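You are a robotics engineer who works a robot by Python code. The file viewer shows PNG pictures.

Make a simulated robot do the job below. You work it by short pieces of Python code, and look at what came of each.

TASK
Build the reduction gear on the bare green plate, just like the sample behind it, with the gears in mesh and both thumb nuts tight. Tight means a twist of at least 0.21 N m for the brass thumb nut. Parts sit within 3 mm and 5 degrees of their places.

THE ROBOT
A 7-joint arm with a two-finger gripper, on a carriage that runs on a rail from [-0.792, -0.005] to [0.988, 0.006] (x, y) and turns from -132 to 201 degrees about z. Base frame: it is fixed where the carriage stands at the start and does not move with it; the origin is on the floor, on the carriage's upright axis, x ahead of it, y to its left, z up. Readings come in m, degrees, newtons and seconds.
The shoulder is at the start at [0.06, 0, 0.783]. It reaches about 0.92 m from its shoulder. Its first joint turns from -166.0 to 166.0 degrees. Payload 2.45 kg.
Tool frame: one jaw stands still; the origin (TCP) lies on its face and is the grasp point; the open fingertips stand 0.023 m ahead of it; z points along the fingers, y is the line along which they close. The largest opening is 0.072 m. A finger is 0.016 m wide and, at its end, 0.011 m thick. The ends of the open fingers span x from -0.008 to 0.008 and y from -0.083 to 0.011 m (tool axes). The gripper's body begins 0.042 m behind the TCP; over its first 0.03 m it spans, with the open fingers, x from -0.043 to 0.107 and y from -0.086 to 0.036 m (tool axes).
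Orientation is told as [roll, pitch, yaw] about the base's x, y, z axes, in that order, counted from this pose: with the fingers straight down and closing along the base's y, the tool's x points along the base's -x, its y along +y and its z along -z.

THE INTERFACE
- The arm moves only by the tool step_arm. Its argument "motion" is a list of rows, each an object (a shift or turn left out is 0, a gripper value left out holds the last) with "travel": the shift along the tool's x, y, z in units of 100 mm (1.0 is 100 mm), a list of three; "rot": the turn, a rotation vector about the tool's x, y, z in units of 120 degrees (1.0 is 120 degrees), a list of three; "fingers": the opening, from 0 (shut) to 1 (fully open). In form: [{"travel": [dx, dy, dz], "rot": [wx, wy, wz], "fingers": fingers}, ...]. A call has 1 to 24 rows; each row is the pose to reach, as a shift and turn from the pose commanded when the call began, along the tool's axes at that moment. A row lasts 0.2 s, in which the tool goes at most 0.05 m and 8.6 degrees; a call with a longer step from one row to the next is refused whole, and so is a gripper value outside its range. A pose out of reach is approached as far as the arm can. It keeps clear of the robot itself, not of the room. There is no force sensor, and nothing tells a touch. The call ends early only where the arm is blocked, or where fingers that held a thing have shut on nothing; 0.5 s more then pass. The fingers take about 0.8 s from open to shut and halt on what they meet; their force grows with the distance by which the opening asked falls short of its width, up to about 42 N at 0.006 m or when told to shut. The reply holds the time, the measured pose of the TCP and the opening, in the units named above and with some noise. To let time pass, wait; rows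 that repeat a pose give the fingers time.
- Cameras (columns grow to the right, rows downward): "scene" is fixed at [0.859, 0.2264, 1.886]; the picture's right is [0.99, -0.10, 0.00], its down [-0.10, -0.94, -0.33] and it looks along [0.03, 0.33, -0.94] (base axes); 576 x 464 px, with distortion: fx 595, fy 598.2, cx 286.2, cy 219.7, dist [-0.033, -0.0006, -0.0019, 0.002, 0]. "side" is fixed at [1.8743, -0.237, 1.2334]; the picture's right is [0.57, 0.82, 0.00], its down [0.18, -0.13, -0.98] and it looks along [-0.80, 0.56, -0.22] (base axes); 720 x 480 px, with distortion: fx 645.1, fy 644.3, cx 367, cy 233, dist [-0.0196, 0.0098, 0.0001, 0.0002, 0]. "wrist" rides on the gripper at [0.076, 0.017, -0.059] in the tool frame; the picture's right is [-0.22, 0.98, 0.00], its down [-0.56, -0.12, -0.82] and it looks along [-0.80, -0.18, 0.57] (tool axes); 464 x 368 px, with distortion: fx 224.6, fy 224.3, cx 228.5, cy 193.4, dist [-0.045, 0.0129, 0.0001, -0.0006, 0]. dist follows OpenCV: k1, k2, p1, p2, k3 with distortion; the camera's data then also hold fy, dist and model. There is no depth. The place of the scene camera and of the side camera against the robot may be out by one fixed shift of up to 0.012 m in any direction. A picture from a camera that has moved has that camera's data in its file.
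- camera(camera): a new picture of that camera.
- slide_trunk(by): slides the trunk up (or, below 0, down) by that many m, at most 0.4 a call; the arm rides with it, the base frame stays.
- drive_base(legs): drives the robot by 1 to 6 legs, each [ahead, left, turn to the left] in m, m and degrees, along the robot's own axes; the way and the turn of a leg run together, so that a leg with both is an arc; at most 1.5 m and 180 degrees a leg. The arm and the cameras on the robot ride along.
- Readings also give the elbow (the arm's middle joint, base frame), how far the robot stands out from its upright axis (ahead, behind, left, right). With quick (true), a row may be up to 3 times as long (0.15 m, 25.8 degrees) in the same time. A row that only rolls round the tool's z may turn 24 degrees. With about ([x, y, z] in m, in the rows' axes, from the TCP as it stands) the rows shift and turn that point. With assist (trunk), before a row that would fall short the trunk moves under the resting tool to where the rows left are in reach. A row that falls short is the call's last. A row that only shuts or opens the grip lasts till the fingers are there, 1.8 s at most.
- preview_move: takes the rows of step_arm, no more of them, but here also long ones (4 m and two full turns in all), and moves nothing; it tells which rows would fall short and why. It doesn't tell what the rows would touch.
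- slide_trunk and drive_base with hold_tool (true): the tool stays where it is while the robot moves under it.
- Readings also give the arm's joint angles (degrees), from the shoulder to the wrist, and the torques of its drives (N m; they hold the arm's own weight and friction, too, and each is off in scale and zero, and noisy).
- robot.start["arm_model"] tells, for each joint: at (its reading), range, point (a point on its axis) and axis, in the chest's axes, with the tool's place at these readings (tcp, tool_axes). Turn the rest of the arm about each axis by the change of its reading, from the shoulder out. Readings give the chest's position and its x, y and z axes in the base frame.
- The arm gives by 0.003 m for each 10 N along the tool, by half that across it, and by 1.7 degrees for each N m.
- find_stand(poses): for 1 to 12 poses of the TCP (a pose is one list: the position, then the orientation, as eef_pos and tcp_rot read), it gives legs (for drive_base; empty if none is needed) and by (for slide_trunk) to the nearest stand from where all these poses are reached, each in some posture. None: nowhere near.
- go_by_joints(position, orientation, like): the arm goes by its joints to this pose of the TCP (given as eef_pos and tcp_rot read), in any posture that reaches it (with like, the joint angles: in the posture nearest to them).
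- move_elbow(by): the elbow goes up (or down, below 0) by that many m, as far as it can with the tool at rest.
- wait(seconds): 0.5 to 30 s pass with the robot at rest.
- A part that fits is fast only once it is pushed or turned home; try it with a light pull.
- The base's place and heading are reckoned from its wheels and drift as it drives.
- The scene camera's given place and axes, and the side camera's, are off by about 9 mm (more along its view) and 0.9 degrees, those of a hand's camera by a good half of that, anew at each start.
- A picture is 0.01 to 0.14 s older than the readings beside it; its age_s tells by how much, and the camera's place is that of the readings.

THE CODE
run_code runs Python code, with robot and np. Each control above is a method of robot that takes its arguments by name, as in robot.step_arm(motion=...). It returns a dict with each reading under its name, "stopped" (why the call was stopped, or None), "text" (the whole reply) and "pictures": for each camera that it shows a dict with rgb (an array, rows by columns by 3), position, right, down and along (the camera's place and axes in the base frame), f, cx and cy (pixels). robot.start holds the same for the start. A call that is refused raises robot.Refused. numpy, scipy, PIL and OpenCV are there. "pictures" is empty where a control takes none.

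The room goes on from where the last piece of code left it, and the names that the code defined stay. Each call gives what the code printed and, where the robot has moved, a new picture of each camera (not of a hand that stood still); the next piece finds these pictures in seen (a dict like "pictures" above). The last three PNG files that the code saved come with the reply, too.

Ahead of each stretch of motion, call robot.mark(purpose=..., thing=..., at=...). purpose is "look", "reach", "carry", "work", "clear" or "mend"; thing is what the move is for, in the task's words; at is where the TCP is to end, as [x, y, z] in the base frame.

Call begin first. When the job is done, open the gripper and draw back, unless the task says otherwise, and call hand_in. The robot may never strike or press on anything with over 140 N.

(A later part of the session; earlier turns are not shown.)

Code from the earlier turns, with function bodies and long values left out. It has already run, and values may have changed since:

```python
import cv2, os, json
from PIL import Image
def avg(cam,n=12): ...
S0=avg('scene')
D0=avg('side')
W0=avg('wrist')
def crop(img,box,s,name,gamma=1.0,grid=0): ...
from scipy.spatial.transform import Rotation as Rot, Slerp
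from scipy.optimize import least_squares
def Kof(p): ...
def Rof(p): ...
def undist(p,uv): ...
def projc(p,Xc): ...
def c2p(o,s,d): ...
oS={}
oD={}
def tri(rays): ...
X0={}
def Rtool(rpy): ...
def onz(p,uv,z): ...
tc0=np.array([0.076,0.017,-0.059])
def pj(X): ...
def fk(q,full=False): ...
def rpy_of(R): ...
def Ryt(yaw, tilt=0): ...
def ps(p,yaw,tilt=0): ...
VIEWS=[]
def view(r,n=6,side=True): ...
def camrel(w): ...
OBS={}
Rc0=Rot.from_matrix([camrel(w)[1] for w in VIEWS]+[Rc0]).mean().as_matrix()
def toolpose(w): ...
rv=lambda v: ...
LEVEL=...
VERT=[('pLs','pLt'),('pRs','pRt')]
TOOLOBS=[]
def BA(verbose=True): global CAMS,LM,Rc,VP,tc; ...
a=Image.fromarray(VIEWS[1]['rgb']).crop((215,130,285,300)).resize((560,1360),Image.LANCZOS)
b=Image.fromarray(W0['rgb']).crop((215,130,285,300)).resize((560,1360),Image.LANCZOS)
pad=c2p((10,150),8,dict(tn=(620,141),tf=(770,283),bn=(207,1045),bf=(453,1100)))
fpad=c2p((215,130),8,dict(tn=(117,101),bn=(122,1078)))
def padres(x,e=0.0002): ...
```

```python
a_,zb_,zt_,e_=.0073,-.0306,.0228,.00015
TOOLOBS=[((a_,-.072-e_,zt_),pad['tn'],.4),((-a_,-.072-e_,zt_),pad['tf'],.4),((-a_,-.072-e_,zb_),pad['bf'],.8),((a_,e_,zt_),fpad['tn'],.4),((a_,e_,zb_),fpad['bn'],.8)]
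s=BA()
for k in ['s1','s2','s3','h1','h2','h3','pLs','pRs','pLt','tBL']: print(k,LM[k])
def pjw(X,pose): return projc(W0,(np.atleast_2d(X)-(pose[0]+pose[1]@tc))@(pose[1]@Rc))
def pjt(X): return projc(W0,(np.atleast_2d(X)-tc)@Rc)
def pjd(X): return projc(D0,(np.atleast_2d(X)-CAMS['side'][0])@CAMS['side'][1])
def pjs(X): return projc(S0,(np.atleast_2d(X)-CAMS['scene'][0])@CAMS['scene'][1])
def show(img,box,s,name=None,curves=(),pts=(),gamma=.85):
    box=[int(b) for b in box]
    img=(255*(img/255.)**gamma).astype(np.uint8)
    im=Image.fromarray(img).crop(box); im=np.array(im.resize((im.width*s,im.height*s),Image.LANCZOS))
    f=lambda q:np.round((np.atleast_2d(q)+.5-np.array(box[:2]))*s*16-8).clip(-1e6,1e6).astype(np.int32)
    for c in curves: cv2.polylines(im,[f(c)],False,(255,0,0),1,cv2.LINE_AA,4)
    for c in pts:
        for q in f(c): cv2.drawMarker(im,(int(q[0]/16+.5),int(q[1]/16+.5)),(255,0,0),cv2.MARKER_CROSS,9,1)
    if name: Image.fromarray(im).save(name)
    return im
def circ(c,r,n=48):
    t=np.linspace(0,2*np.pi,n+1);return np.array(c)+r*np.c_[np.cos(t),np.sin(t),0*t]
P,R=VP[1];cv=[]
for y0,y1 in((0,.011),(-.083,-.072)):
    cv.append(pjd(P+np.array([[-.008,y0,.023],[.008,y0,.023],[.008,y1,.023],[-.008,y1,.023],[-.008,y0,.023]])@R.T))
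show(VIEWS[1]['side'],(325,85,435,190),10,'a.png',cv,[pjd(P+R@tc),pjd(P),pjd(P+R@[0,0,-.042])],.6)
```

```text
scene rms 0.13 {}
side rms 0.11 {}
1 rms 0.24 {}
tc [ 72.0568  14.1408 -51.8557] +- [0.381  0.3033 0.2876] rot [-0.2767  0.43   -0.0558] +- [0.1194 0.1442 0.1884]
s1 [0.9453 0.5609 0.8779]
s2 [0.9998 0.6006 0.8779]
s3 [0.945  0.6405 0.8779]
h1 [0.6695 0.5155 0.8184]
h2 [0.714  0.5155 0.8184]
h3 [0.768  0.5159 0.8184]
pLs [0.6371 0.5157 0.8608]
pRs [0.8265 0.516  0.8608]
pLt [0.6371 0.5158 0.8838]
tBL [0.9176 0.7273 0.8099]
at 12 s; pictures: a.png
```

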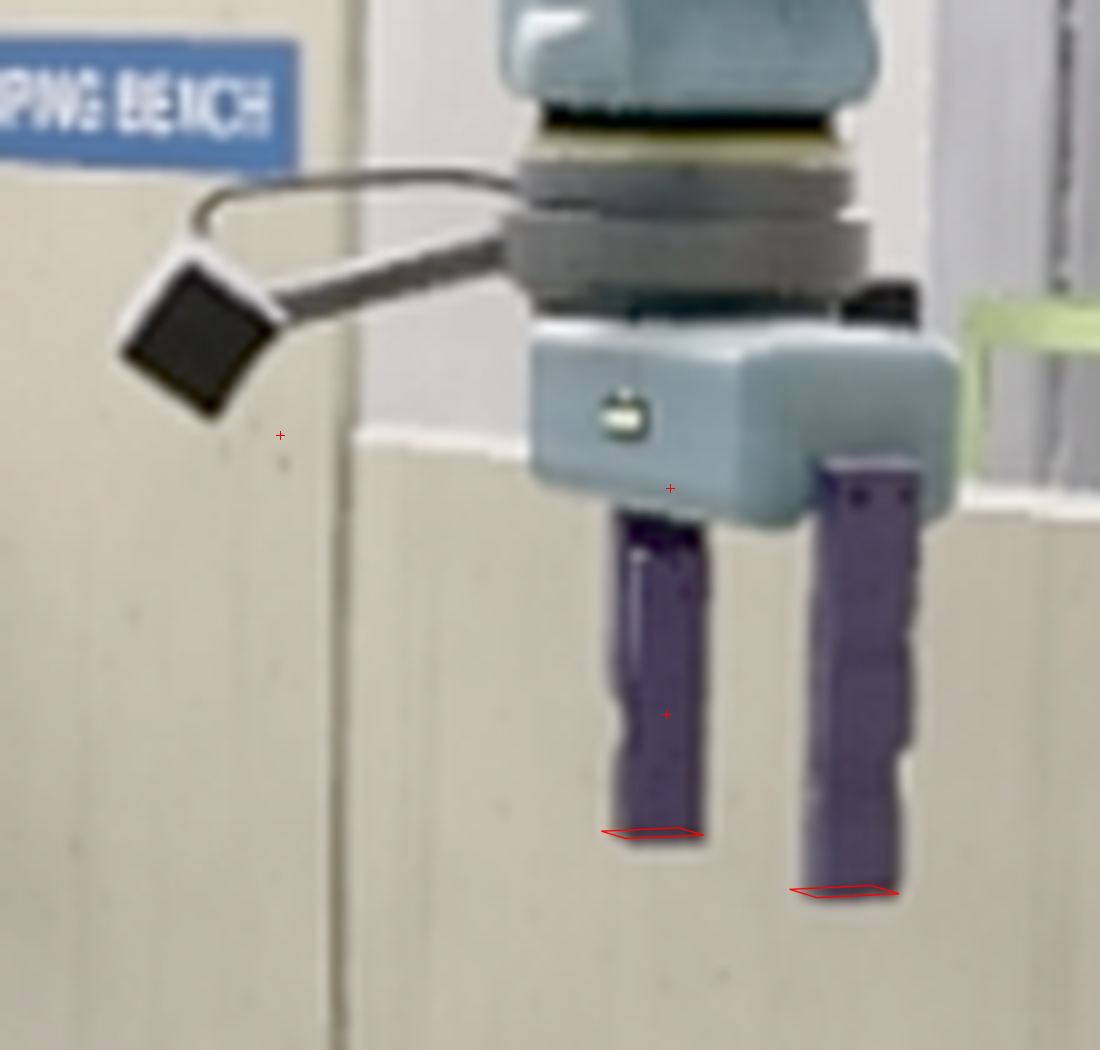

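```python
Pc=(toolpose(VIEWS[0])[0]+toolpose(VIEWS[1])[0])/2; Rcmd=Ryt(76.95); Gc=1.0
HIST=[]
def fkbase(rd):
    P,R=fk(rd['joint angles']);Rh=Rot.from_euler('z',76.9,degrees=True).as_matrix()
    return np.array([0.961,0.0043,0.783+0.324-rd['trunk travel left (down, up)'][1]])+Rh@P,Rh@R
def rows_of(poses):
    rows=[]
    for P,R,g in poses:
        row={'travel':[float(x) for x in Rcmd.T@(np.array(P)-Pc)/.1],'rot':[float(x) for x in np.degrees(Rot.from_matrix(Rcmd.T@R).as_rotvec())/120]}
        if g is not None: row['fingers']=float(np.clip(g,0,1))
        rows.append(row)
    return rows
def send(poses,quiet=False):
    global Pc,Rcmd,Gc,last
    for i in range(0,len(poses),24):
        ch=poses[i:i+24]
        r=robot.step_arm(motion=rows_of(ch));last=r
        Pc,Rcmd=np.array(ch[-1][0],float),ch[-1][1]
        for c in ch:
            if c[2] is not None: Gc=c[2]
        rd={k:v for k,v in r.items() if k!='pictures'};rd['Pc']=Pc.copy();rd['Rcmd']=Rcmd.copy();r['Pc']=Pc.copy();r['Rcmd']=Rcmd.copy();HIST.append(rd)
        if not quiet: print('t',r['time'],'cmd',Pc,'meas-cmd',np.round((np.array(r['eef_pos'])-Pc)*1e3,1),'fk-cmd',np.round((fkbase(r)[0]-Pc)*1e3,1),'drot',np.round(np.degrees(Rot.from_matrix(Rtool(r['tcp_rot'])@Rcmd.T).as_rotvec()),2),'w',r['gripper_width'],'\n   q',r['joint angles'],'tau',r['joint torques'])
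        if r['stopped']:
            print(r['text']);raise RuntimeError('stopped: '+str(r['stopped']))
    return r
def path(wps,g=None,step=.04,astep=7.5,blend=.03,gspan=(0,1)):
    """wps: list of (P,R); rounded corners, eased speed"""
    Ps=[Pc]+[np.array(w[0],float) for w in wps];Rs=[Rcmd]+[w[1] for w in wps]
    seg=[max(np.linalg.norm(Ps[i+1]-Ps[i])/step,np.degrees(Rot.from_matrix(Rs[i].T@Rs[i+1]).magnitude())/astep,1e-6) for i in range(len(wps))]
    u=np.r_[0,np.cumsum(seg)];sl=Slerp(u,Rot.from_matrix(Rs));Ps=np.array(Ps)
    lin=lambda t:np.array([np.interp(t,u,Ps[:,k]) for k in range(3)])
    def at(t):
        for i in range(1,len(u)-1):
            b=min(blend/step,seg[i-1]/2,seg[i]/2)
            if b>0 and abs(t-u[i])<b:
                s=(t-u[i]+b)/(2*b);A,B,C=sl([u[i]-b,u[i],u[i]+b])
                R=B*Rot.from_rotvec((1-s)**2*(B.inv()*A).as_rotvec()+s*s*(B.inv()*C).as_rotvec())
                return (1-s)**2*lin(u[i]-b)+2*s*(1-s)*Ps[i]+s*s*lin(u[i]+b),R.as_matrix()
        return lin(t),sl(min(t,u[-1])).as_matrix()
    n=1
    while True:
        k=np.arange(n);v=np.minimum(1,np.minimum(k+1,n-k)*.5)
        if v.sum()>=u[-1]-1e-9:break
        n+=1
    ts=np.cumsum(v)/v.sum()*u[-1];out=[]
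    for j,t in enumerate(ts):
        P,R=at(t);out.append((P,R,None if g is None or t/u[-1]<gspan[0] else g))
    return out
def go(wps,g=None,**kw): return send(path(wps,g,**kw))
W=lambda w:w/.072
def tcp_for(c,R,r,dz=0): return np.array(c)+R@np.array([0,r,0])+[0,0,dz]
R90=Ryt(90)
tgt=tcp_for(LM['s1'],R90,.007,.06)
pp=path([(tgt,R90)],W(.02));print(robot.preview_move(motion=rows_of(pp))['text'])
robot.mark(purpose='reach',thing='first shaft',at=tgt.tolist())
r=send(pp);print(r['pictures'].keys());v=view(r)
def showv(v,box=(0,0,464,300),s=3,name='a.png',pose=None,curves=(),keys=None):
    pose=pose or VP.get(v) or toolpose(VIEWS[v]);ks=[k for k in (keys if keys is not None else LM) if ((LM[k]-(pose[0]+pose[1]@tc))@(pose[1]@Rc))[2]>.02]
    q=pjw([LM[k] for k in ks],pose) if ks else np.zeros((0,2))
    print({k:tuple(np.round((a+.5-box[:2])*s).astype(int).tolist()) for k,a in zip(ks,q) if box[0]<a[0]<box[2] and box[1]<a[1]<box[3]})
    return show(VIEWS[v]['rgb'],box,s,name,curves,[q] if ks else [])
_=showv(v,(0,0,464,240))
```

```text
every row is in reach
t 13.5 cmd [0.9383 0.5609 0.9379] meas-cmd [-0.2  1.9  0.4] fk-cmd [0.5 0.1 0.4] drot [0.1 0.1 0. ] w 0.0195 
   q [-9.3, 31.4, 10.9, 103.8, -21.8, 52.8, -3.0] tau [-0.46, -20.71, -0.77, -6.15, -0.09, 0.01, 0.08]
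dict_keys([])
{'BR': (1112, 97), 's1': (656, 321), 's2': (484, 504), 's3': (729, 568), 'nut1': (68, 238), 'pin': (452, 717), 'red': (324, 646), 'b1': (629, 553), 'b2': (489, 571), 'b3': (370, 586), 'b4': (280, 599), 'b5': (217, 607), 'nut2': (89, 531), 'tBL': (818, 550), 'tBR': (198, 634)}
at 14 s; pictures: scene, wrist, side, a.png
```

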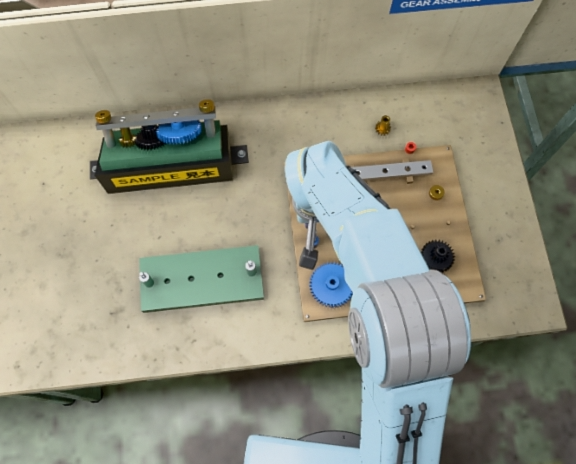

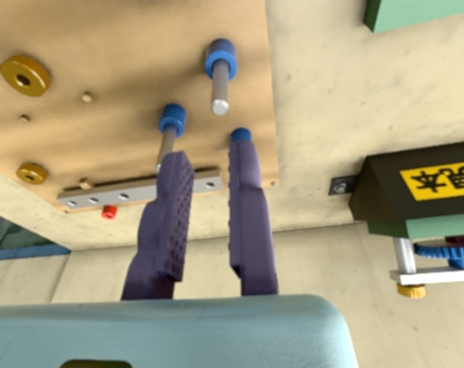

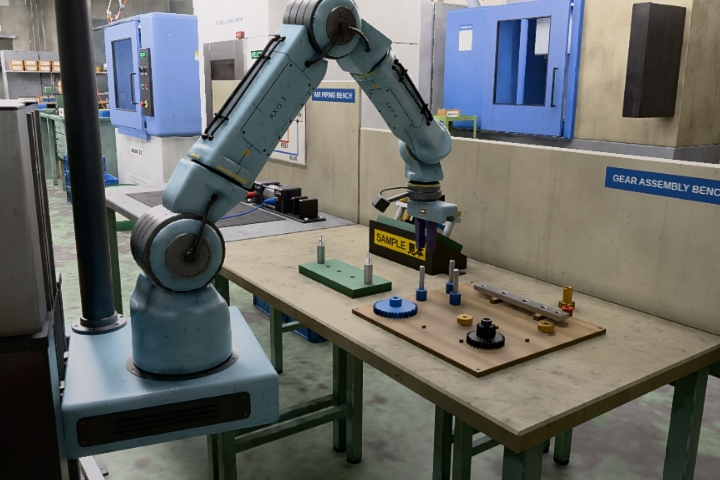

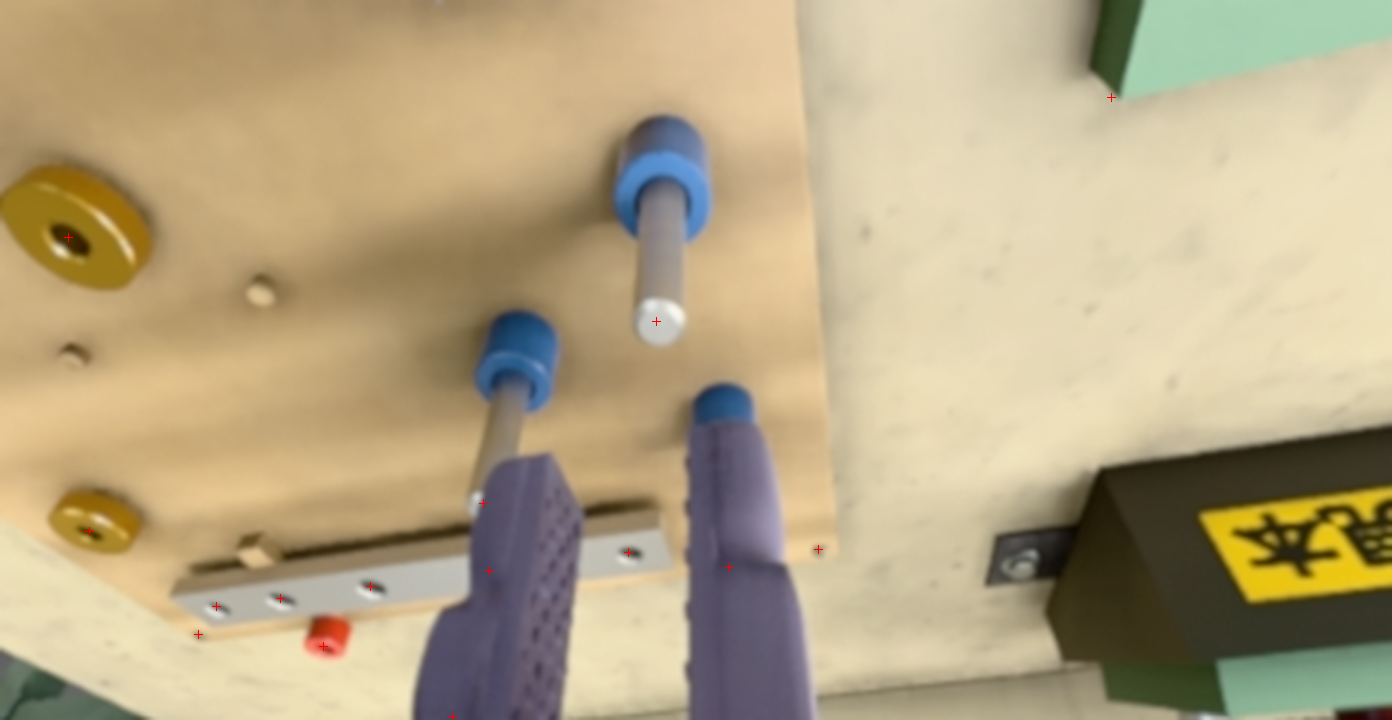

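```python
OBS[2]=c2p((0,0),3,dict(s1=(660,321),nut1=(68,240),nut2=(90,533),b1=(629,555),b3=(371,590),b4=(282,602),b5=(218,611),red=(326,649),BR=(1122,99),tBL=(820,551),peg4=(261,293),peg5=(71,358),bolt=(1020,567),c1=(663,198),c2=(514,383)))
OBS[1].update(c2p((0,0),4,dict(peg4=(656,380),peg5=(529,462),c1=(925,247),c2=(841,411),c3=(1011,435))));OBS[1].update(c2p((320,50),7,dict(bolt=(90,562))))
oS.update(c2p((290,175),9,dict(peg4=(760,524))));oS.update(c2p((310,105),7,dict(peg5=(720,851))));oS.update(c2p((80,85),6,dict(bolt=(968,410))))
def rayw(uv,pose): return pose[0]+pose[1]@tc,pose[1]@Rc@undist(W0,uv)[0]
def hitz(uv,pose,z):
    o,d=rayw(uv,pose);return o+d*(z-o[2])/d[2]
_tp=toolpose
def toolpose(w):
    P,R=_tp(w);rd=w['rd']
    if 'Pc' in rd and np.linalg.norm(P-rd['Pc'])<.003:
        return .25*P+.75*rd['Pc'],Rot.from_matrix([R,rd['Rcmd']]).mean([.6,.4]).as_matrix()
    return P,R
for k in ['peg4','peg5','bolt','c1','c2']: X0[k]=tri([rayw(OBS[v][k],toolpose(VIEWS[v])) for v in (1,2)])[0]
X0['c3']=hitz(OBS[1]['c3'],VP[1],X0['c1'][2]);LEVEL.append(['c1','c2','c3']);LEVEL.append(['peg%d'%i for i in range(1,6)])
VIEWS[1]['pose']=((_tp(VIEWS[0])[0]+_tp(VIEWS[1])[0])/2,_tp(VIEWS[1])[1])
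s=BA()
for k in ['s1','c1','s2','c2','s3','c3','h1','h2','h3','pLs','pRs','pLt','tBL']: print(k,LM[k])
for v in VP: print(v,VP[v][0],rpy_of(VP[v][1]),_tp(VIEWS[v])[0],fkbase(VIEWS[v]['rd'])[0],rpy_of(fkbase(VIEWS[v]['rd'])[1]))
c=LM['c1'];po=VP[2]
A=show(VIEWS[2]['rgb'],(190,30,250,125),10,None,[pjw(circ(LM['s1']-[0,0,.0007],.004),po),pjw(circ(c,.009),po),pjw(circ([c[0],c[1],LM['tBL'][2]-.001],.009),po)])
def fing(P,R,w,pj=pjd):
    return [pj(P+np.array([[-.0075,y0,.023],[.0075,y0,.023],[.0075,y1,.023],[-.0075,y1,.023],[-.0075,y0,.023]])@R.T) for y0,y1 in((0,.010),(-w-.010,-w))]
B=show(VIEWS[2]['side'],(395,215,465,310),10,None,fing(*po,.0195)+[pjd(circ(LM['s1'],.004)),pjd(circ(c,.009)),pjd(circ([c[0],c[1],LM['tBL'][2]-.001],.009))],gamma=.6)
Image.fromarray(np.hstack([A,B])).save('a.png')
```

```text
scene rms 0.16 {'BR': [-0.8, -0.0]}
side rms 0.11 {}
1 rms 0.23 {'peg4': [0.7, 0.0]}
2 rms 0.18 {}
tc [ 71.9215  14.1478 -51.9216] +- [0.3312 0.2602 0.2394] rot [-0.2788  0.5014 -0.0291] +- [0.0872 0.1115 0.1686]
s1 [0.9443 0.5591 0.8798]
c1 [0.9452 0.5608 0.8272]
s2 [0.9984 0.5988 0.8798]
c2 [1.001  0.6024 0.8272]
s3 [0.944  0.6383 0.8798]
c3 [0.9448 0.6413 0.8272]
h1 [0.6711 0.5142 0.8209]
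h2 [0.7152 0.5142 0.8209]
h3 [0.7687 0.5146 0.8209]
pLs [0.639  0.5144 0.8629]
pRs [0.8266 0.5148 0.8629]
pLt [0.639  0.5144 0.8857]
tBL [0.917  0.7241 0.8124]
1 [0.9187 0.5001 1.0952] [ 0.1169 -0.0347 76.9264] [0.9193 0.5003 1.0951] [0.9198 0.4987 1.0956] [ 0.0738 -0.0111 76.9324]
2 [0.9383 0.5616 0.9381] [ 0.0684 -0.0933 90.0214] [0.9383 0.5622 0.9384] [0.9388 0.561  0.9383] [ 0.1039 -0.2238 90.1089]
at 14 s; pictures: a.png
```

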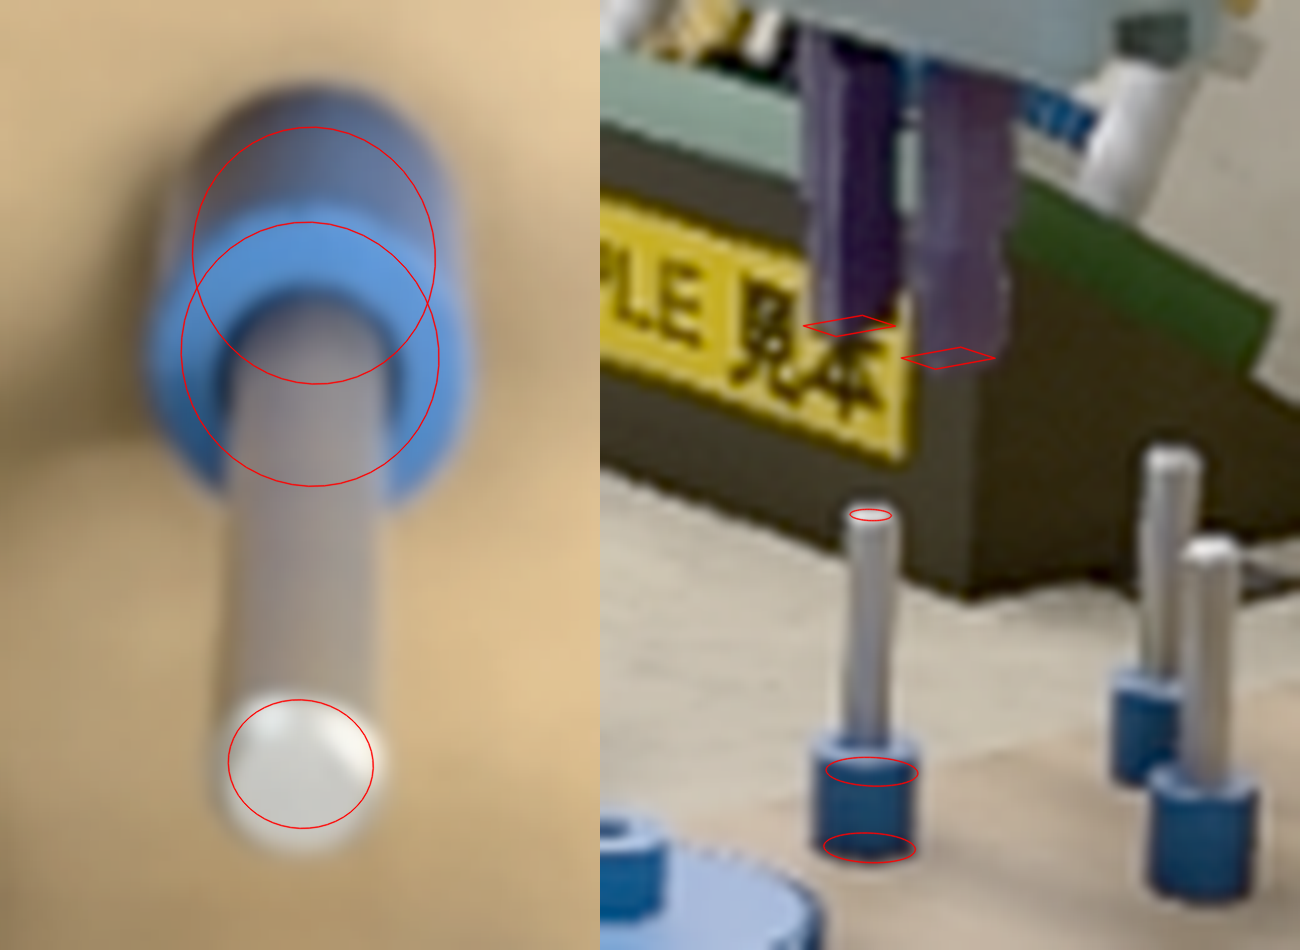

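```python
from scipy.ndimage import map_coordinates, gaussian_filter1d
oD.update(c2p((365,255),11,dict(c1=(622,382),c2=(994,422),c3=(949,310))))
OBS[2].update(c2p((190,30),10,dict(c1=(310,358),s1=(302,770))))
s=BA()
for k in ['s1','c1','s2','c2','s3','c3','h1','h2','h3','pLs','pRs','pLt','tBL']: print(k,LM[k])
def snap(img,q,n,rng=2.0):
    ts=np.arange(-rng-1,rng+1.01,.1);xy=q[:,None,:]+n[:,None,:]*ts[None,:,None]
    pr=np.stack([map_coordinates(img[...,c].astype(float),[xy[...,1],xy[...,0]],order=3,mode='nearest') for c in range(3)],-1)
    g=np.linalg.norm(gaussian_filter1d(pr,4,axis=1,order=1),axis=2)[:,10:-10];ts=ts[10:-10]
    j=g.argmax(1);ok=(j>0)&(j<len(ts)-1)
    return q+n*ts[j][:,None],g.max(1)*10*ok
def fitcirc(img,pj,c,r,arcs=((0,360),),rng=2.0,fixr=False,it=3):
    th=np.radians(np.concatenate([np.arange(a,b,5.) for a,b in arcs]));U=np.c_[np.cos(th),np.sin(th),0*th];T=np.c_[-np.sin(th),np.cos(th),0*th]
    x=np.r_[c[0],c[1],r];f=lambda x:np.array([x[0],x[1],c[2]])+x[2]*U
    for i in range(it):
        q=pj(f(x));t=pj(f(x)+1e-4*T)-q;n=np.c_[t[:,1],-t[:,0]];n/=np.linalg.norm(n,axis=1)[:,None]
        e,w=snap(img,q,n,rng if i==0 else min(rng,1.5));w=np.sqrt(np.minimum(w/(np.median(w[w>0])+1e-9),1))
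        s=least_squares(lambda x:np.r_[((pj(f(x))-e)*n).sum(1)*w,(x[2]-r)*(1e5 if fixr else 100)],x,x_scale=.001,loss='soft_l1',f_scale=.25);x=s.x
    return np.array([x[0],x[1],c[2]]),x[2],np.sqrt(np.mean(s.fun**2))
po=VP[2];img=VIEWS[2]['rgbf'];print(po[0],Pc)
print(fitcirc(img,lambda X:pjw(X,po),LM['c1'],.011,((130,410),)))
print(fitcirc(img,lambda X:pjw(X,po),LM['s1']-[0,0,.001],.005))
print(fitcirc(img,lambda X:pjw(X,po),LM['c2'],.011,((100,380),)))
```

```text
scene rms 0.16 {'BR': [-0.8, -0.0]}
side rms 0.12 {}
1 rms 0.25 {'peg4': [0.7, 0.0]}
2 rms 0.18 {}
tc [ 71.9175  14.1281 -51.9492] +- [0.3314 0.2596 0.2378] rot [-0.2921  0.5114 -0.0333] +- [0.0863 0.1114 0.1686]
s1 [0.9442 0.5592 0.8798]
c1 [0.9445 0.5586 0.8321]
s2 [0.9983 0.5987 0.8798]
c2 [0.9987 0.5991 0.8322]
s3 [0.9439 0.6383 0.8798]
c3 [0.944  0.6382 0.8321]
h1 [0.671  0.5141 0.8208]
h2 [0.7151 0.5141 0.8208]
h3 [0.7686 0.5145 0.8208]
pLs [0.6388 0.5143 0.8629]
pRs [0.8265 0.5147 0.8628]
pLt [0.6388 0.5144 0.8856]
tBL [0.9169 0.7241 0.8123]
[0.9383 0.5616 0.9382] [0.9383 0.5609 0.9379]
(array([0.9446, 0.5598, 0.8321]), np.float64(0.010845555730025911), np.float64(0.33809386022474297))
(array([0.9446, 0.5598, 0.8788]), np.float64(0.004661928099527652), np.float64(0.3750648198411172))
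(array([0.9986, 0.5991, 0.8322]), np.float64(0.01077596221273824), np.float64(0.3412163646378431))
at 14 s; pictures: none, as the robot has not moved
```

```python
g1=np.array([0.9395,0.5591,0.8775])
robot.mark(purpose='reach',thing='first shaft',at=g1.tolist())
pp=path([(g1+[-.0015,0,0],R90)],step=.025)+[(g1,R90,None),(g1,R90,0)]
r=send(pp);v=view(r)
_=showv(v,(130,60,330,260),5)
```

```text
t 15.6 cmd [0.9395 0.5591 0.8775] meas-cmd [-0.5  1.5  1.5] fk-cmd [ 0.9 -1.2  0.9] drot [0.1 0.1 0. ] w 0.0083 
   q [-10.1, 36.7, 9.6, 107.0, -20.6, 42.8, 1.2] tau [-0.14, -21.13, -0.25, -5.51, -0.07, 0.08, 0.09]
{'s1': (458, 701), 's2': (92, 942), 'b1': (395, 868), 'b2': (132, 892), 'tBL': (755, 833), 'c1': (462, 320), 'c2': (158, 623), 'c3': (584, 722)}
at 16 s; pictures: scene, wrist, side, a.png
```

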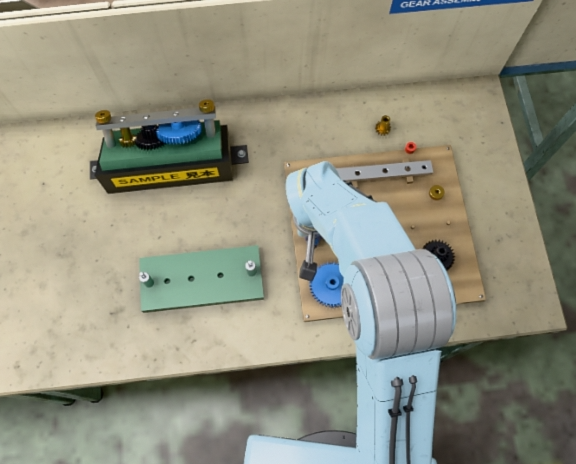

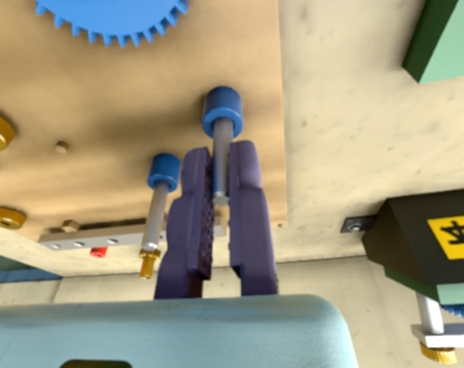

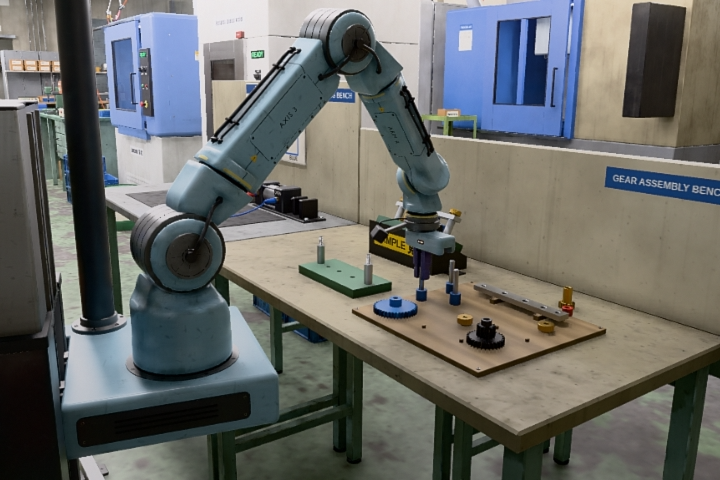

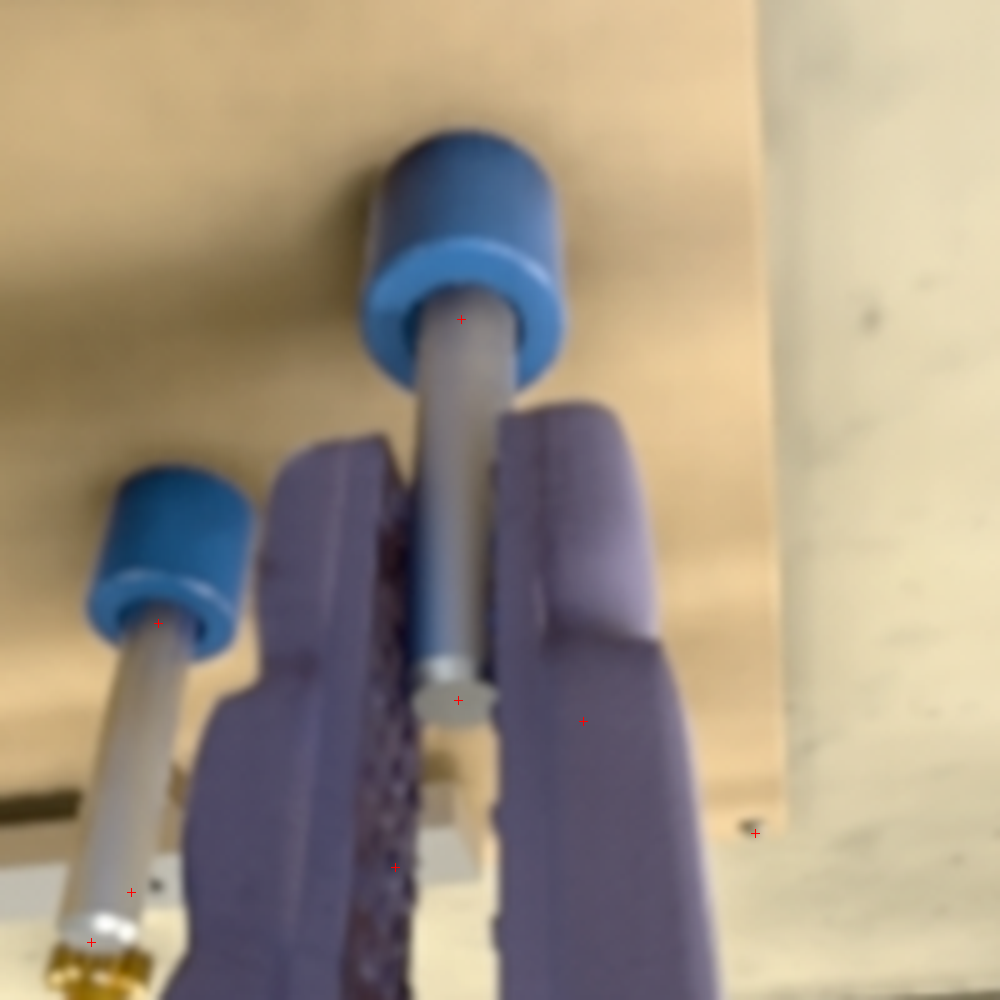

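```python
po=toolpose(VIEWS[3]);c,rr,e=fitcirc(VIEWS[3]['rgbf'],lambda X:pjw(X,po),LM['c1'],.011,((130,410),))
intool=lambda X,po:(np.array(X)-po[0])@po[1]
print(c,rr,e,'holder in tool',intool(c,po)*1e3,'top in tool',intool(hitz((130+455/5-.5,60+702/5-.5),po,.8800),po)*1e3)
tg=tcp_for(LM['h1'],R90,.0045);tg[2]=LM['h1'][2]+.066+.016
robot.mark(purpose='carry',thing='first shaft',at=tg.tolist())
r=go([(Pc+[0,0,.09],R90),([tg[0],tg[1],.9675],R90),(tg,R90)]);v=view(r)
_=showv(v,(40,0,400,200),4)
```

```text
[0.9445 0.5596 0.8321] 0.010585092396832599 0.408421896917886 holder in tool [-0.1935 -5.1136 45.6685] top in tool [ 0.3938 -4.9374 -2.1917]
t 18.6 cmd [0.6665 0.5141 0.9028] meas-cmd [ 0.  -0.5 -0.1] fk-cmd [ 1.2 -2.5 -0.3] drot [ 0.1  0.1 -0.1] w 0.0083 
   q [-40.0, 39.5, 11.2, 95.5, -24.1, 53.4, 28.5] tau [-0.74, -23.41, -0.19, -6.72, -0.11, 0.23, 0.05]
{'h1': (737, 353), 'h2': (476, 411), 'h3': (200, 477), 'pLs': (991, 484), 'pLt': (1025, 616), 'BL': (1052, 542), 'BR': (81, 710)}
at 19 s; pictures: scene, wrist, side, a.png
```

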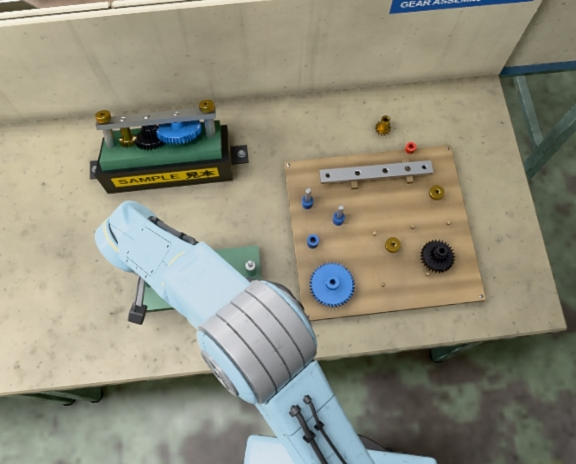

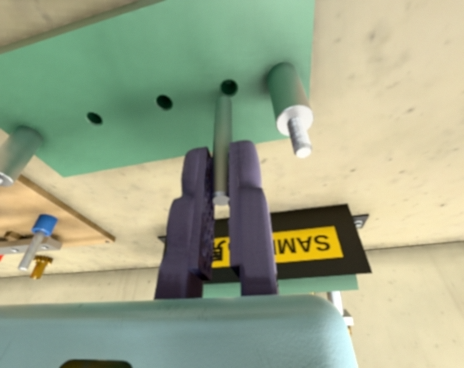

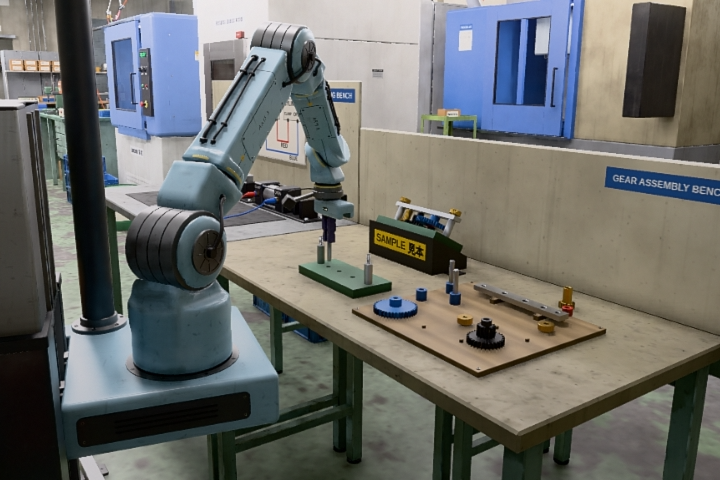

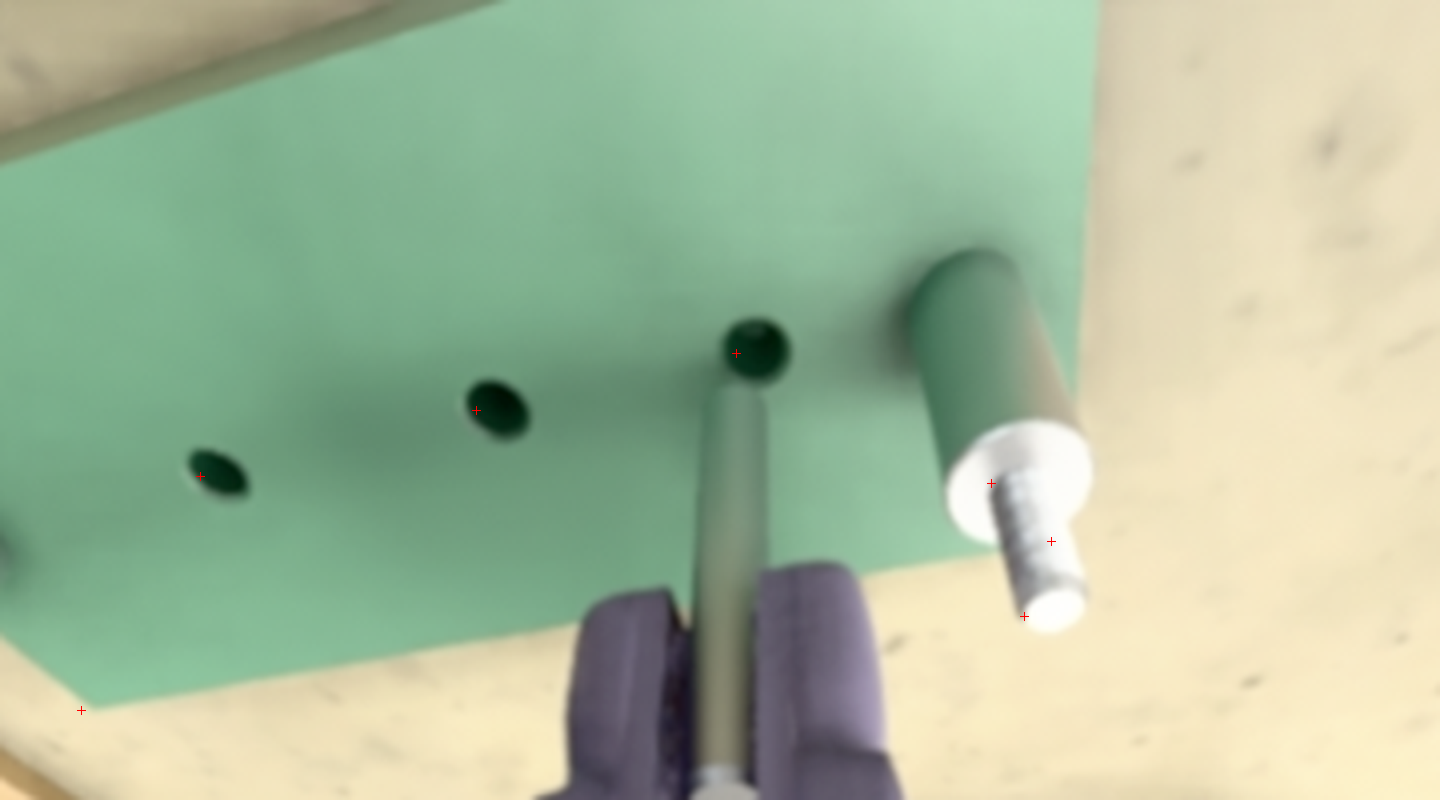

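```python
OBS[3]=c2p((130,60),5,dict(c1=(464,322),c2=(162,616),tBL=(751,828),s2=(100,935)))
OBS[3]['c1']=pjw(c,po)[0]
OBS[4]=c2p((40,0),4,dict(h1=(756,351),h2=(496,409),h3=(216,473),pLs=(1019,483),pLt=(1053,609),BR=(95,711)))
for k in ('h1','h2','h3'):
    po=toolpose(VIEWS[4]);c4,rr,e=fitcirc(VIEWS[4]['rgbf'],lambda X:pjw(X,po),hitz(OBS[4][k],po,LM[k][2]),.0058);print(k,c4,rr,e,pjw(c4,po)[0]-OBS[4][k])
s=BA()
for k in ['s1','c1','s2','c2','s3','c3','h1','h2','h3','pLs','pRs','pLt','tBL']: print(k,LM[k])
for v in VP: print(v,(VP[v][0]-toolpose(VIEWS[v])[0])*1e3,rpy_of(VP[v][1]))
po=VP[4]
A=showv(4,(0,150,130,300),6,None)
sb=po[0]+po[1]@[0,-.005,.066]
B=show(VIEWS[4]['side'],(300,205,360,280),12,None,fing(*po,.0095)+[pjd(circ(sb,.004))],gamma=.7)
Image.fromarray(np.hstack([A,B])).save('a.png')
print('hole in tool',intool(LM['h1'],po)*1e3)
```

```text
h1 [0.6678 0.5145 0.8208] 0.005194326200026734 0.39687098140343574 [0.3011 0.073 ]
h2 [0.7114 0.5149 0.8208] 0.005060189653068876 0.3606788618456632 [0.5586 0.3001]
h3 [0.765  0.5147 0.8208] 0.004660027042849783 0.17421041200480808 [0.5532 0.0531]
scene rms 0.17 {'BR': [-0.8, -0.1]}
side rms 0.12 {}
1 rms 0.25 {'peg4': [0.6, 0.0]}
2 rms 0.20 {}
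3 rms 0.33 {'c2': [0.0, 0.7]}
4 rms 0.18 {}
tc [ 72.0718  14.0963 -51.8885] +- [0.2875 0.2225 0.222 ] rot [-0.3516  0.3973 -0.0244] +- [0.0765 0.0959 0.1144]
s1 [0.9444 0.5609 0.8781]
c1 [0.9447 0.5607 0.83  ]
s2 [0.999  0.6009 0.8782]
c2 [0.9995 0.6011 0.83  ]
s3 [0.9442 0.6409 0.8781]
c3 [0.9443 0.6408 0.83  ]
h1 [0.6683 0.5155 0.8186]
h2 [0.7127 0.5156 0.8186]
h3 [0.767  0.5156 0.8186]
pLs [0.6356 0.5159 0.8613]
pRs [0.8254 0.5161 0.8613]
pLt [0.6357 0.5159 0.8836]
tBL [0.917  0.7278 0.8099]
1 [-0.8308 -0.1363  0.6731] [ 0.1062 -0.0417 76.9201]
2 [ 0.1002  1.3588 -0.423 ] [ 0.0798 -0.0784 90.0121]
3 [-0.2137 -0.429   0.2829] [ 0.0819 -0.15   90.0234]
4 [ 0.2901 -0.0504 -0.2608] [ 0.1027 -0.0802 89.9743]
{'BR': (382, 164), 's3': (129, 718), 'pin': (207, 772), 'b1': (267, 588), 'b2': (83, 604), 'tBL': (643, 554), 'c3': (245, 492)}
hole in tool [-1.4616 -1.7607 83.9711]
at 19 s; pictures: a.png
```

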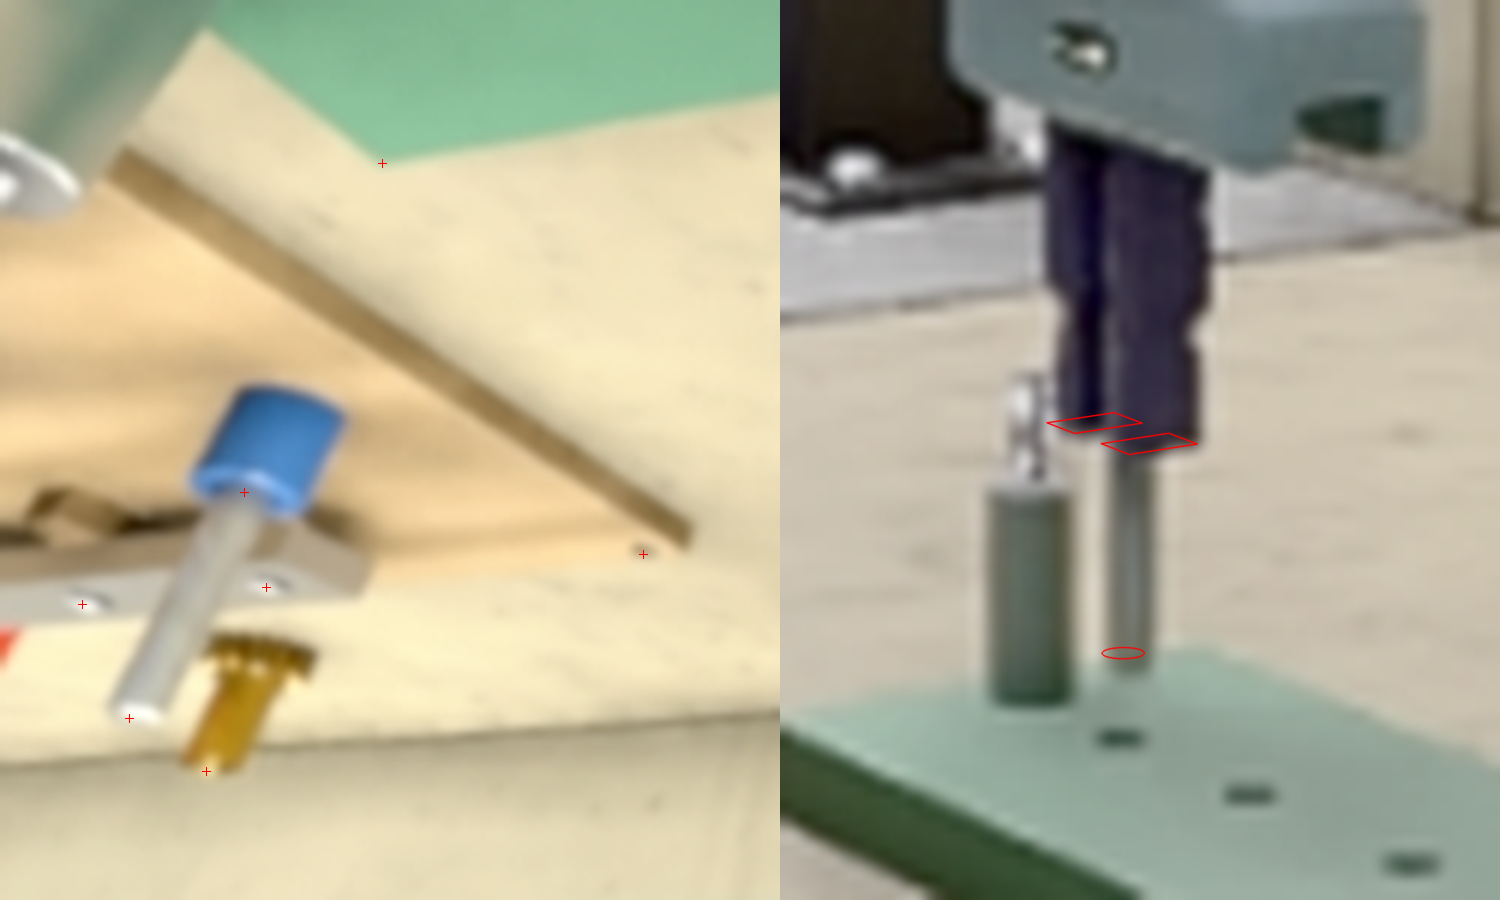

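```python
def tray(uv): return Rc@undist(W0,uv)[0]
def onx(uv,x): d=tray(uv);return tc+d*(x-tc[0])/d[0]
def ontz(uv,z): d=tray(uv);return tc+d*(z-tc[2])/d[2]
print('moving pad corner',onx((130+386/5-.5,60+435/5-.5),a_)*1e3,onx((551/3-.5,453/3-.5),a_)*1e3,onx(fpad['tn'],a_)*1e3,onx(pad['tn'],a_)*1e3)
for w in VIEWS[1:]: print(w['rd']['gripper_width'])
D4=avg('side',12)
ims=[]
for v,img,box,w in ((2,VIEWS[2]['side'],(402,225,447,305),.0195),(3,VIEWS[3]['side'],(402,225,447,305),.0095),(4,D4['rgb'],(307,200,352,280),.0095)):
    po=VP[v];cv=fing(*po,w)
    ims.append(show(img,box,11,None,cv,gamma=.6))
Image.fromarray(np.hstack(ims)).save('a.png')
Image.fromarray(np.hstack([show(VIEWS[v]['rgb'],(190,70,255,215),9) for v in (3,4)])).save('b.png')
def lin(im): return (im/255.)**2.2
a=D4['rgbf'];b=D0['rgbf'];k=a[290:330,200:300].mean()/b[290:330,200:300].mean()
print(np.round(a[242:268,323:336].mean(2)).astype(int))
```

```text
moving pad corner [ 7.3    -9.9117 22.3846] [  7.3    -20.9722  22.4551] [ 7.3     0.2173 22.7095] [  7.3    -72.2133  22.9102]
0.072
0.0195
0.0083
0.0083
[[148 157 160 170 100  43  28  24  39  84 102 116 163]
 [136 148 162 170  99  44  45  60 119 178 178 175 173]
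 [142 144 162 170 101  47  50  59 120 176 170 164 162]
 [136 137 162 171 104  55  50  57 120 177 172 171 172]
 [ 72 111 162 171 103  59  54  58 123 176 173 173 173]
 [ 49 106 167 173 104  64  61  62 125 174 171 170 171]
 [ 50 103 168 175 105  70  69  66 125 172 170 171 171]
 [ 53 103 166 169 103  74  75  68 126 172 169 169 168]
 [ 52 103 166 167 101  76  78  68 122 165 163 164 165]
 [ 51 102 166 172 103  77  81  70 125 168 167 167 167]
 [ 51 103 169 175 102  76  82  71 127 171 169 168 167]
 [ 52 105 172 179 103  76  84  71 127 169 166 166 167]
 [ 52 107 173 179 103  75  85  73 129 172 169 169 170]
 [ 52 106 172 178 103  76  84  72 130 171 168 167 166]
 [ 51 105 172 177 103  76  82  71 128 171 168 166 166]
 [ 49 102 171 176 104  76  79  70 130 171 165 163 162]
 [ 47 100 170 176 104  75  76  73 138 175 167 159 159]
 [ 44  97 168 173 107  75  73  73 128 146 143 142 142]
 [ 38  85 148 149 105  74  67  80 132 142 140 141 141]
 [ 34  77 134 140 120 100  98 109 131 138 138 139 140]
 [ 30  69 118 123 115 116 121 123 127 134 133 135 137]
 [ 45  79 108 110 110 112 118 122 124 128 130 132 134]
 [111 107 109 108 110 111 116 122 122 121 122 124 126]
 [112 109 109 101  92  96 101 113 119 119 120 121 123]
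 [112 113 112  76  42  42  51  89 116 116 116 118 120]
 [115 116 116 102  89  90  90 107 116 116 116 117 118]]
at 19 s; pictures: a.png, b.png
```

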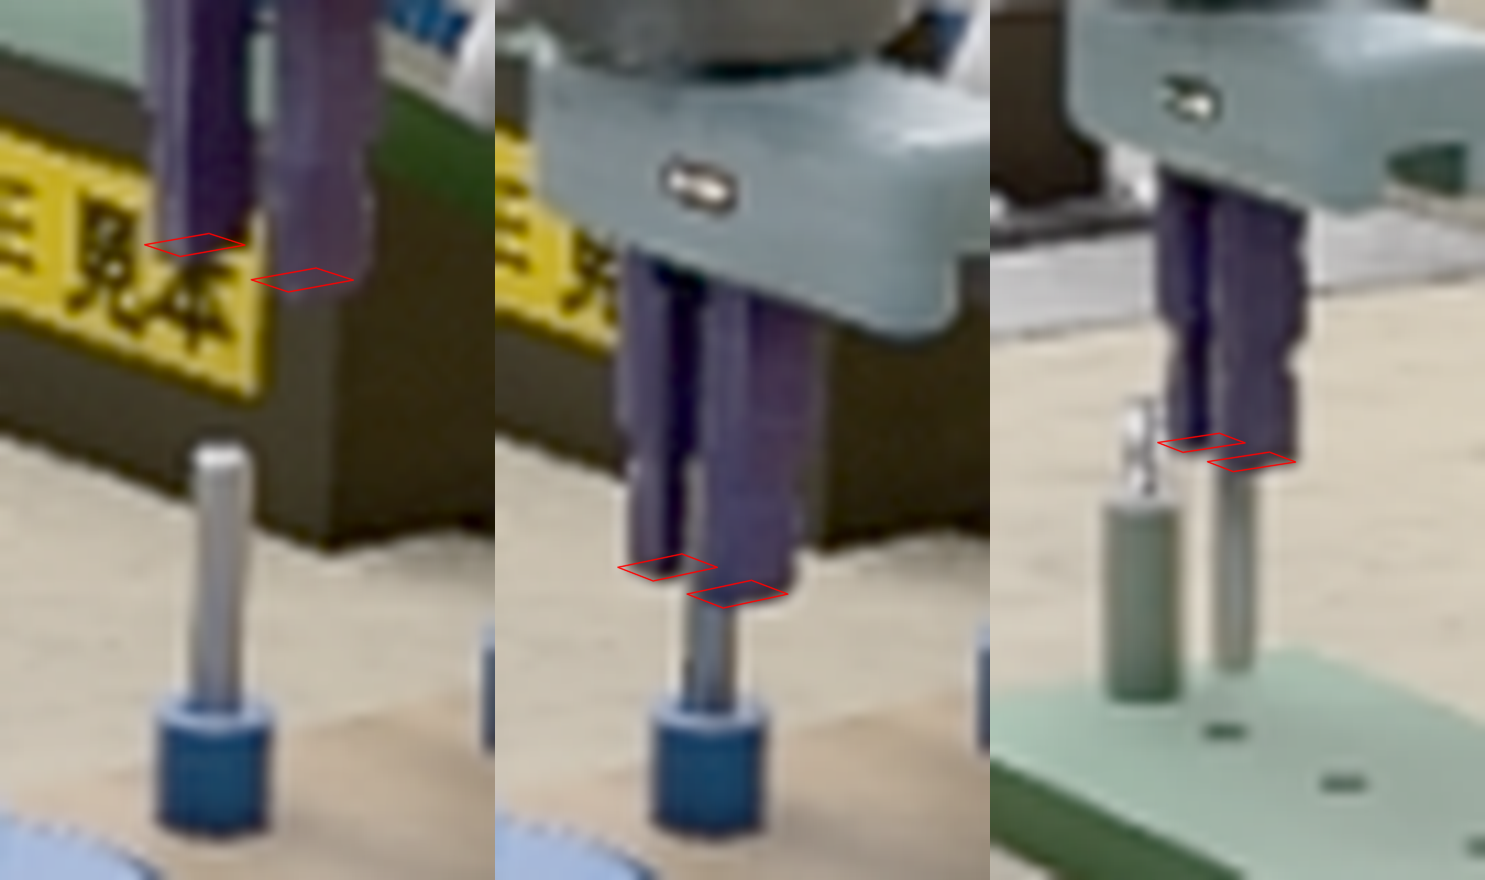

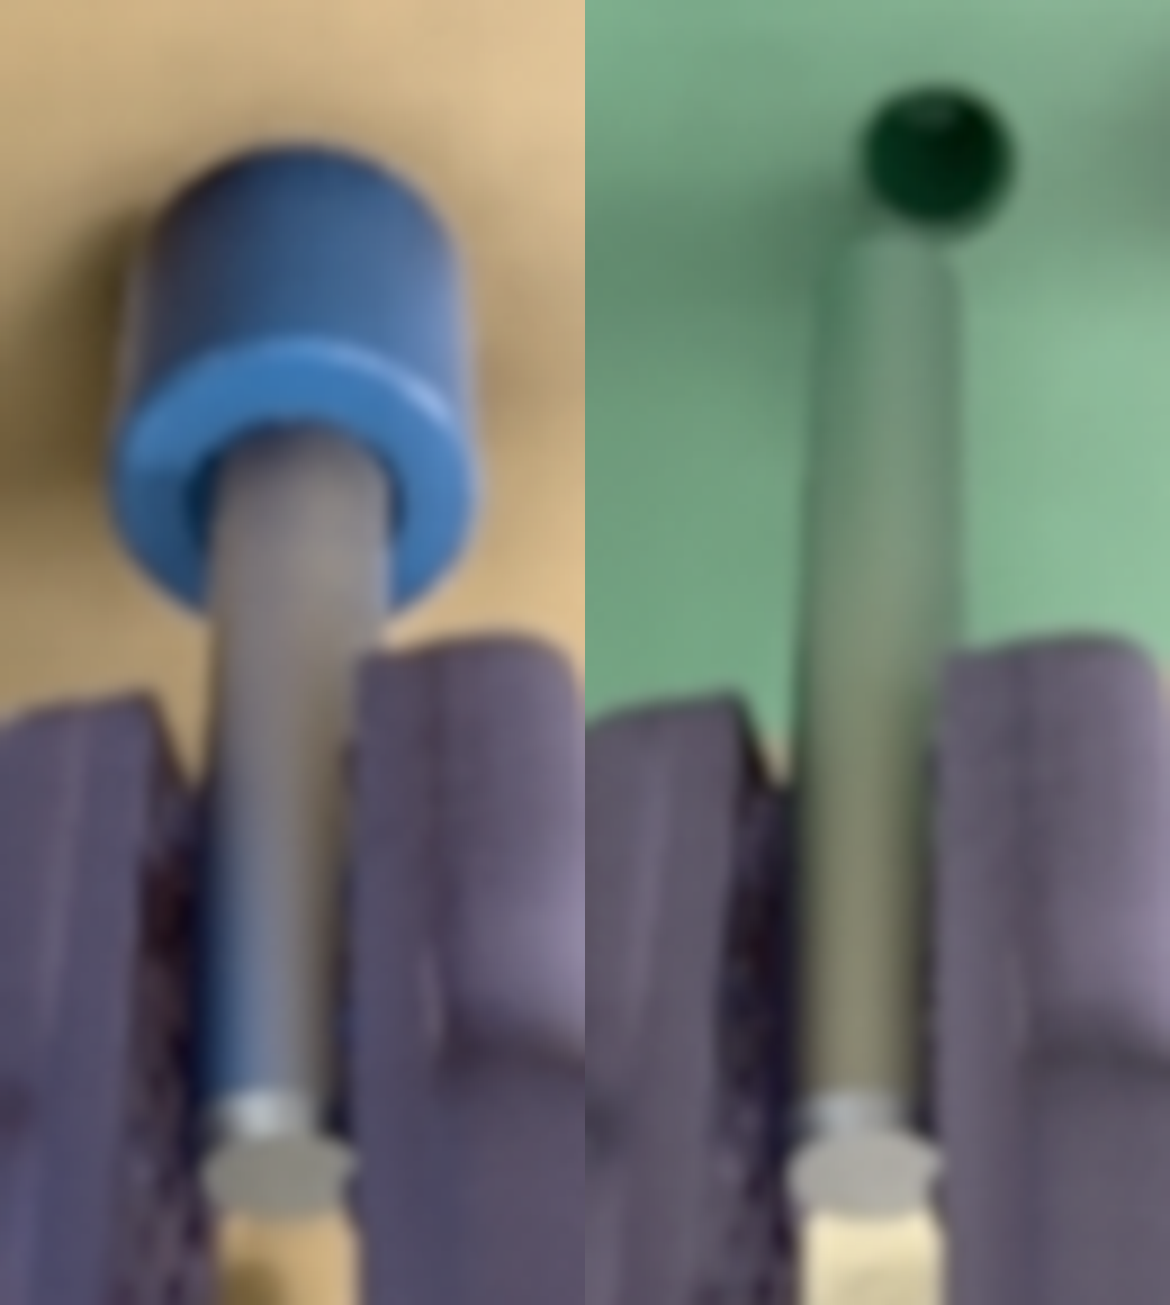

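```python
tg=Pc+[-.0032,-.0003,-.012]
robot.mark(purpose='carry',thing='first shaft',at=tg.tolist())
r=go([(tg,R90)],step=.01);v=view(r)
def duo(v,wb,db,ws=9,ds=12,wc=(),dc=(),g=.75):
    A=show(VIEWS[v]['rgb'],wb,ws,None,wc,gamma=g);B=show(VIEWS[v]['side'],db,ds,None,dc,gamma=g*.9);h=max(len(A),len(B))
    pad_=lambda a:np.pad(a,((0,h-len(a)),(0,0),(0,0)))
    Image.fromarray(np.hstack([pad_(A),pad_(B)])).save('a.png')
duo(v,(195,75,255,155),(305,220,355,280))
```

```text
t 19.5 cmd [0.6633 0.5138 0.8908] meas-cmd [-0.4 -0.1  0.4] fk-cmd [ 0.4 -2.   0.7] drot [0.1 0.1 0. ] w 0.0083 
   q [-40.5, 40.7, 11.0, 95.4, -24.0, 52.0, 29.4] tau [-0.39, -23.39, -0.3, -6.36, -0.03, 0.15, 0.08]
at 20 s; pictures: scene, wrist, side, a.png
```

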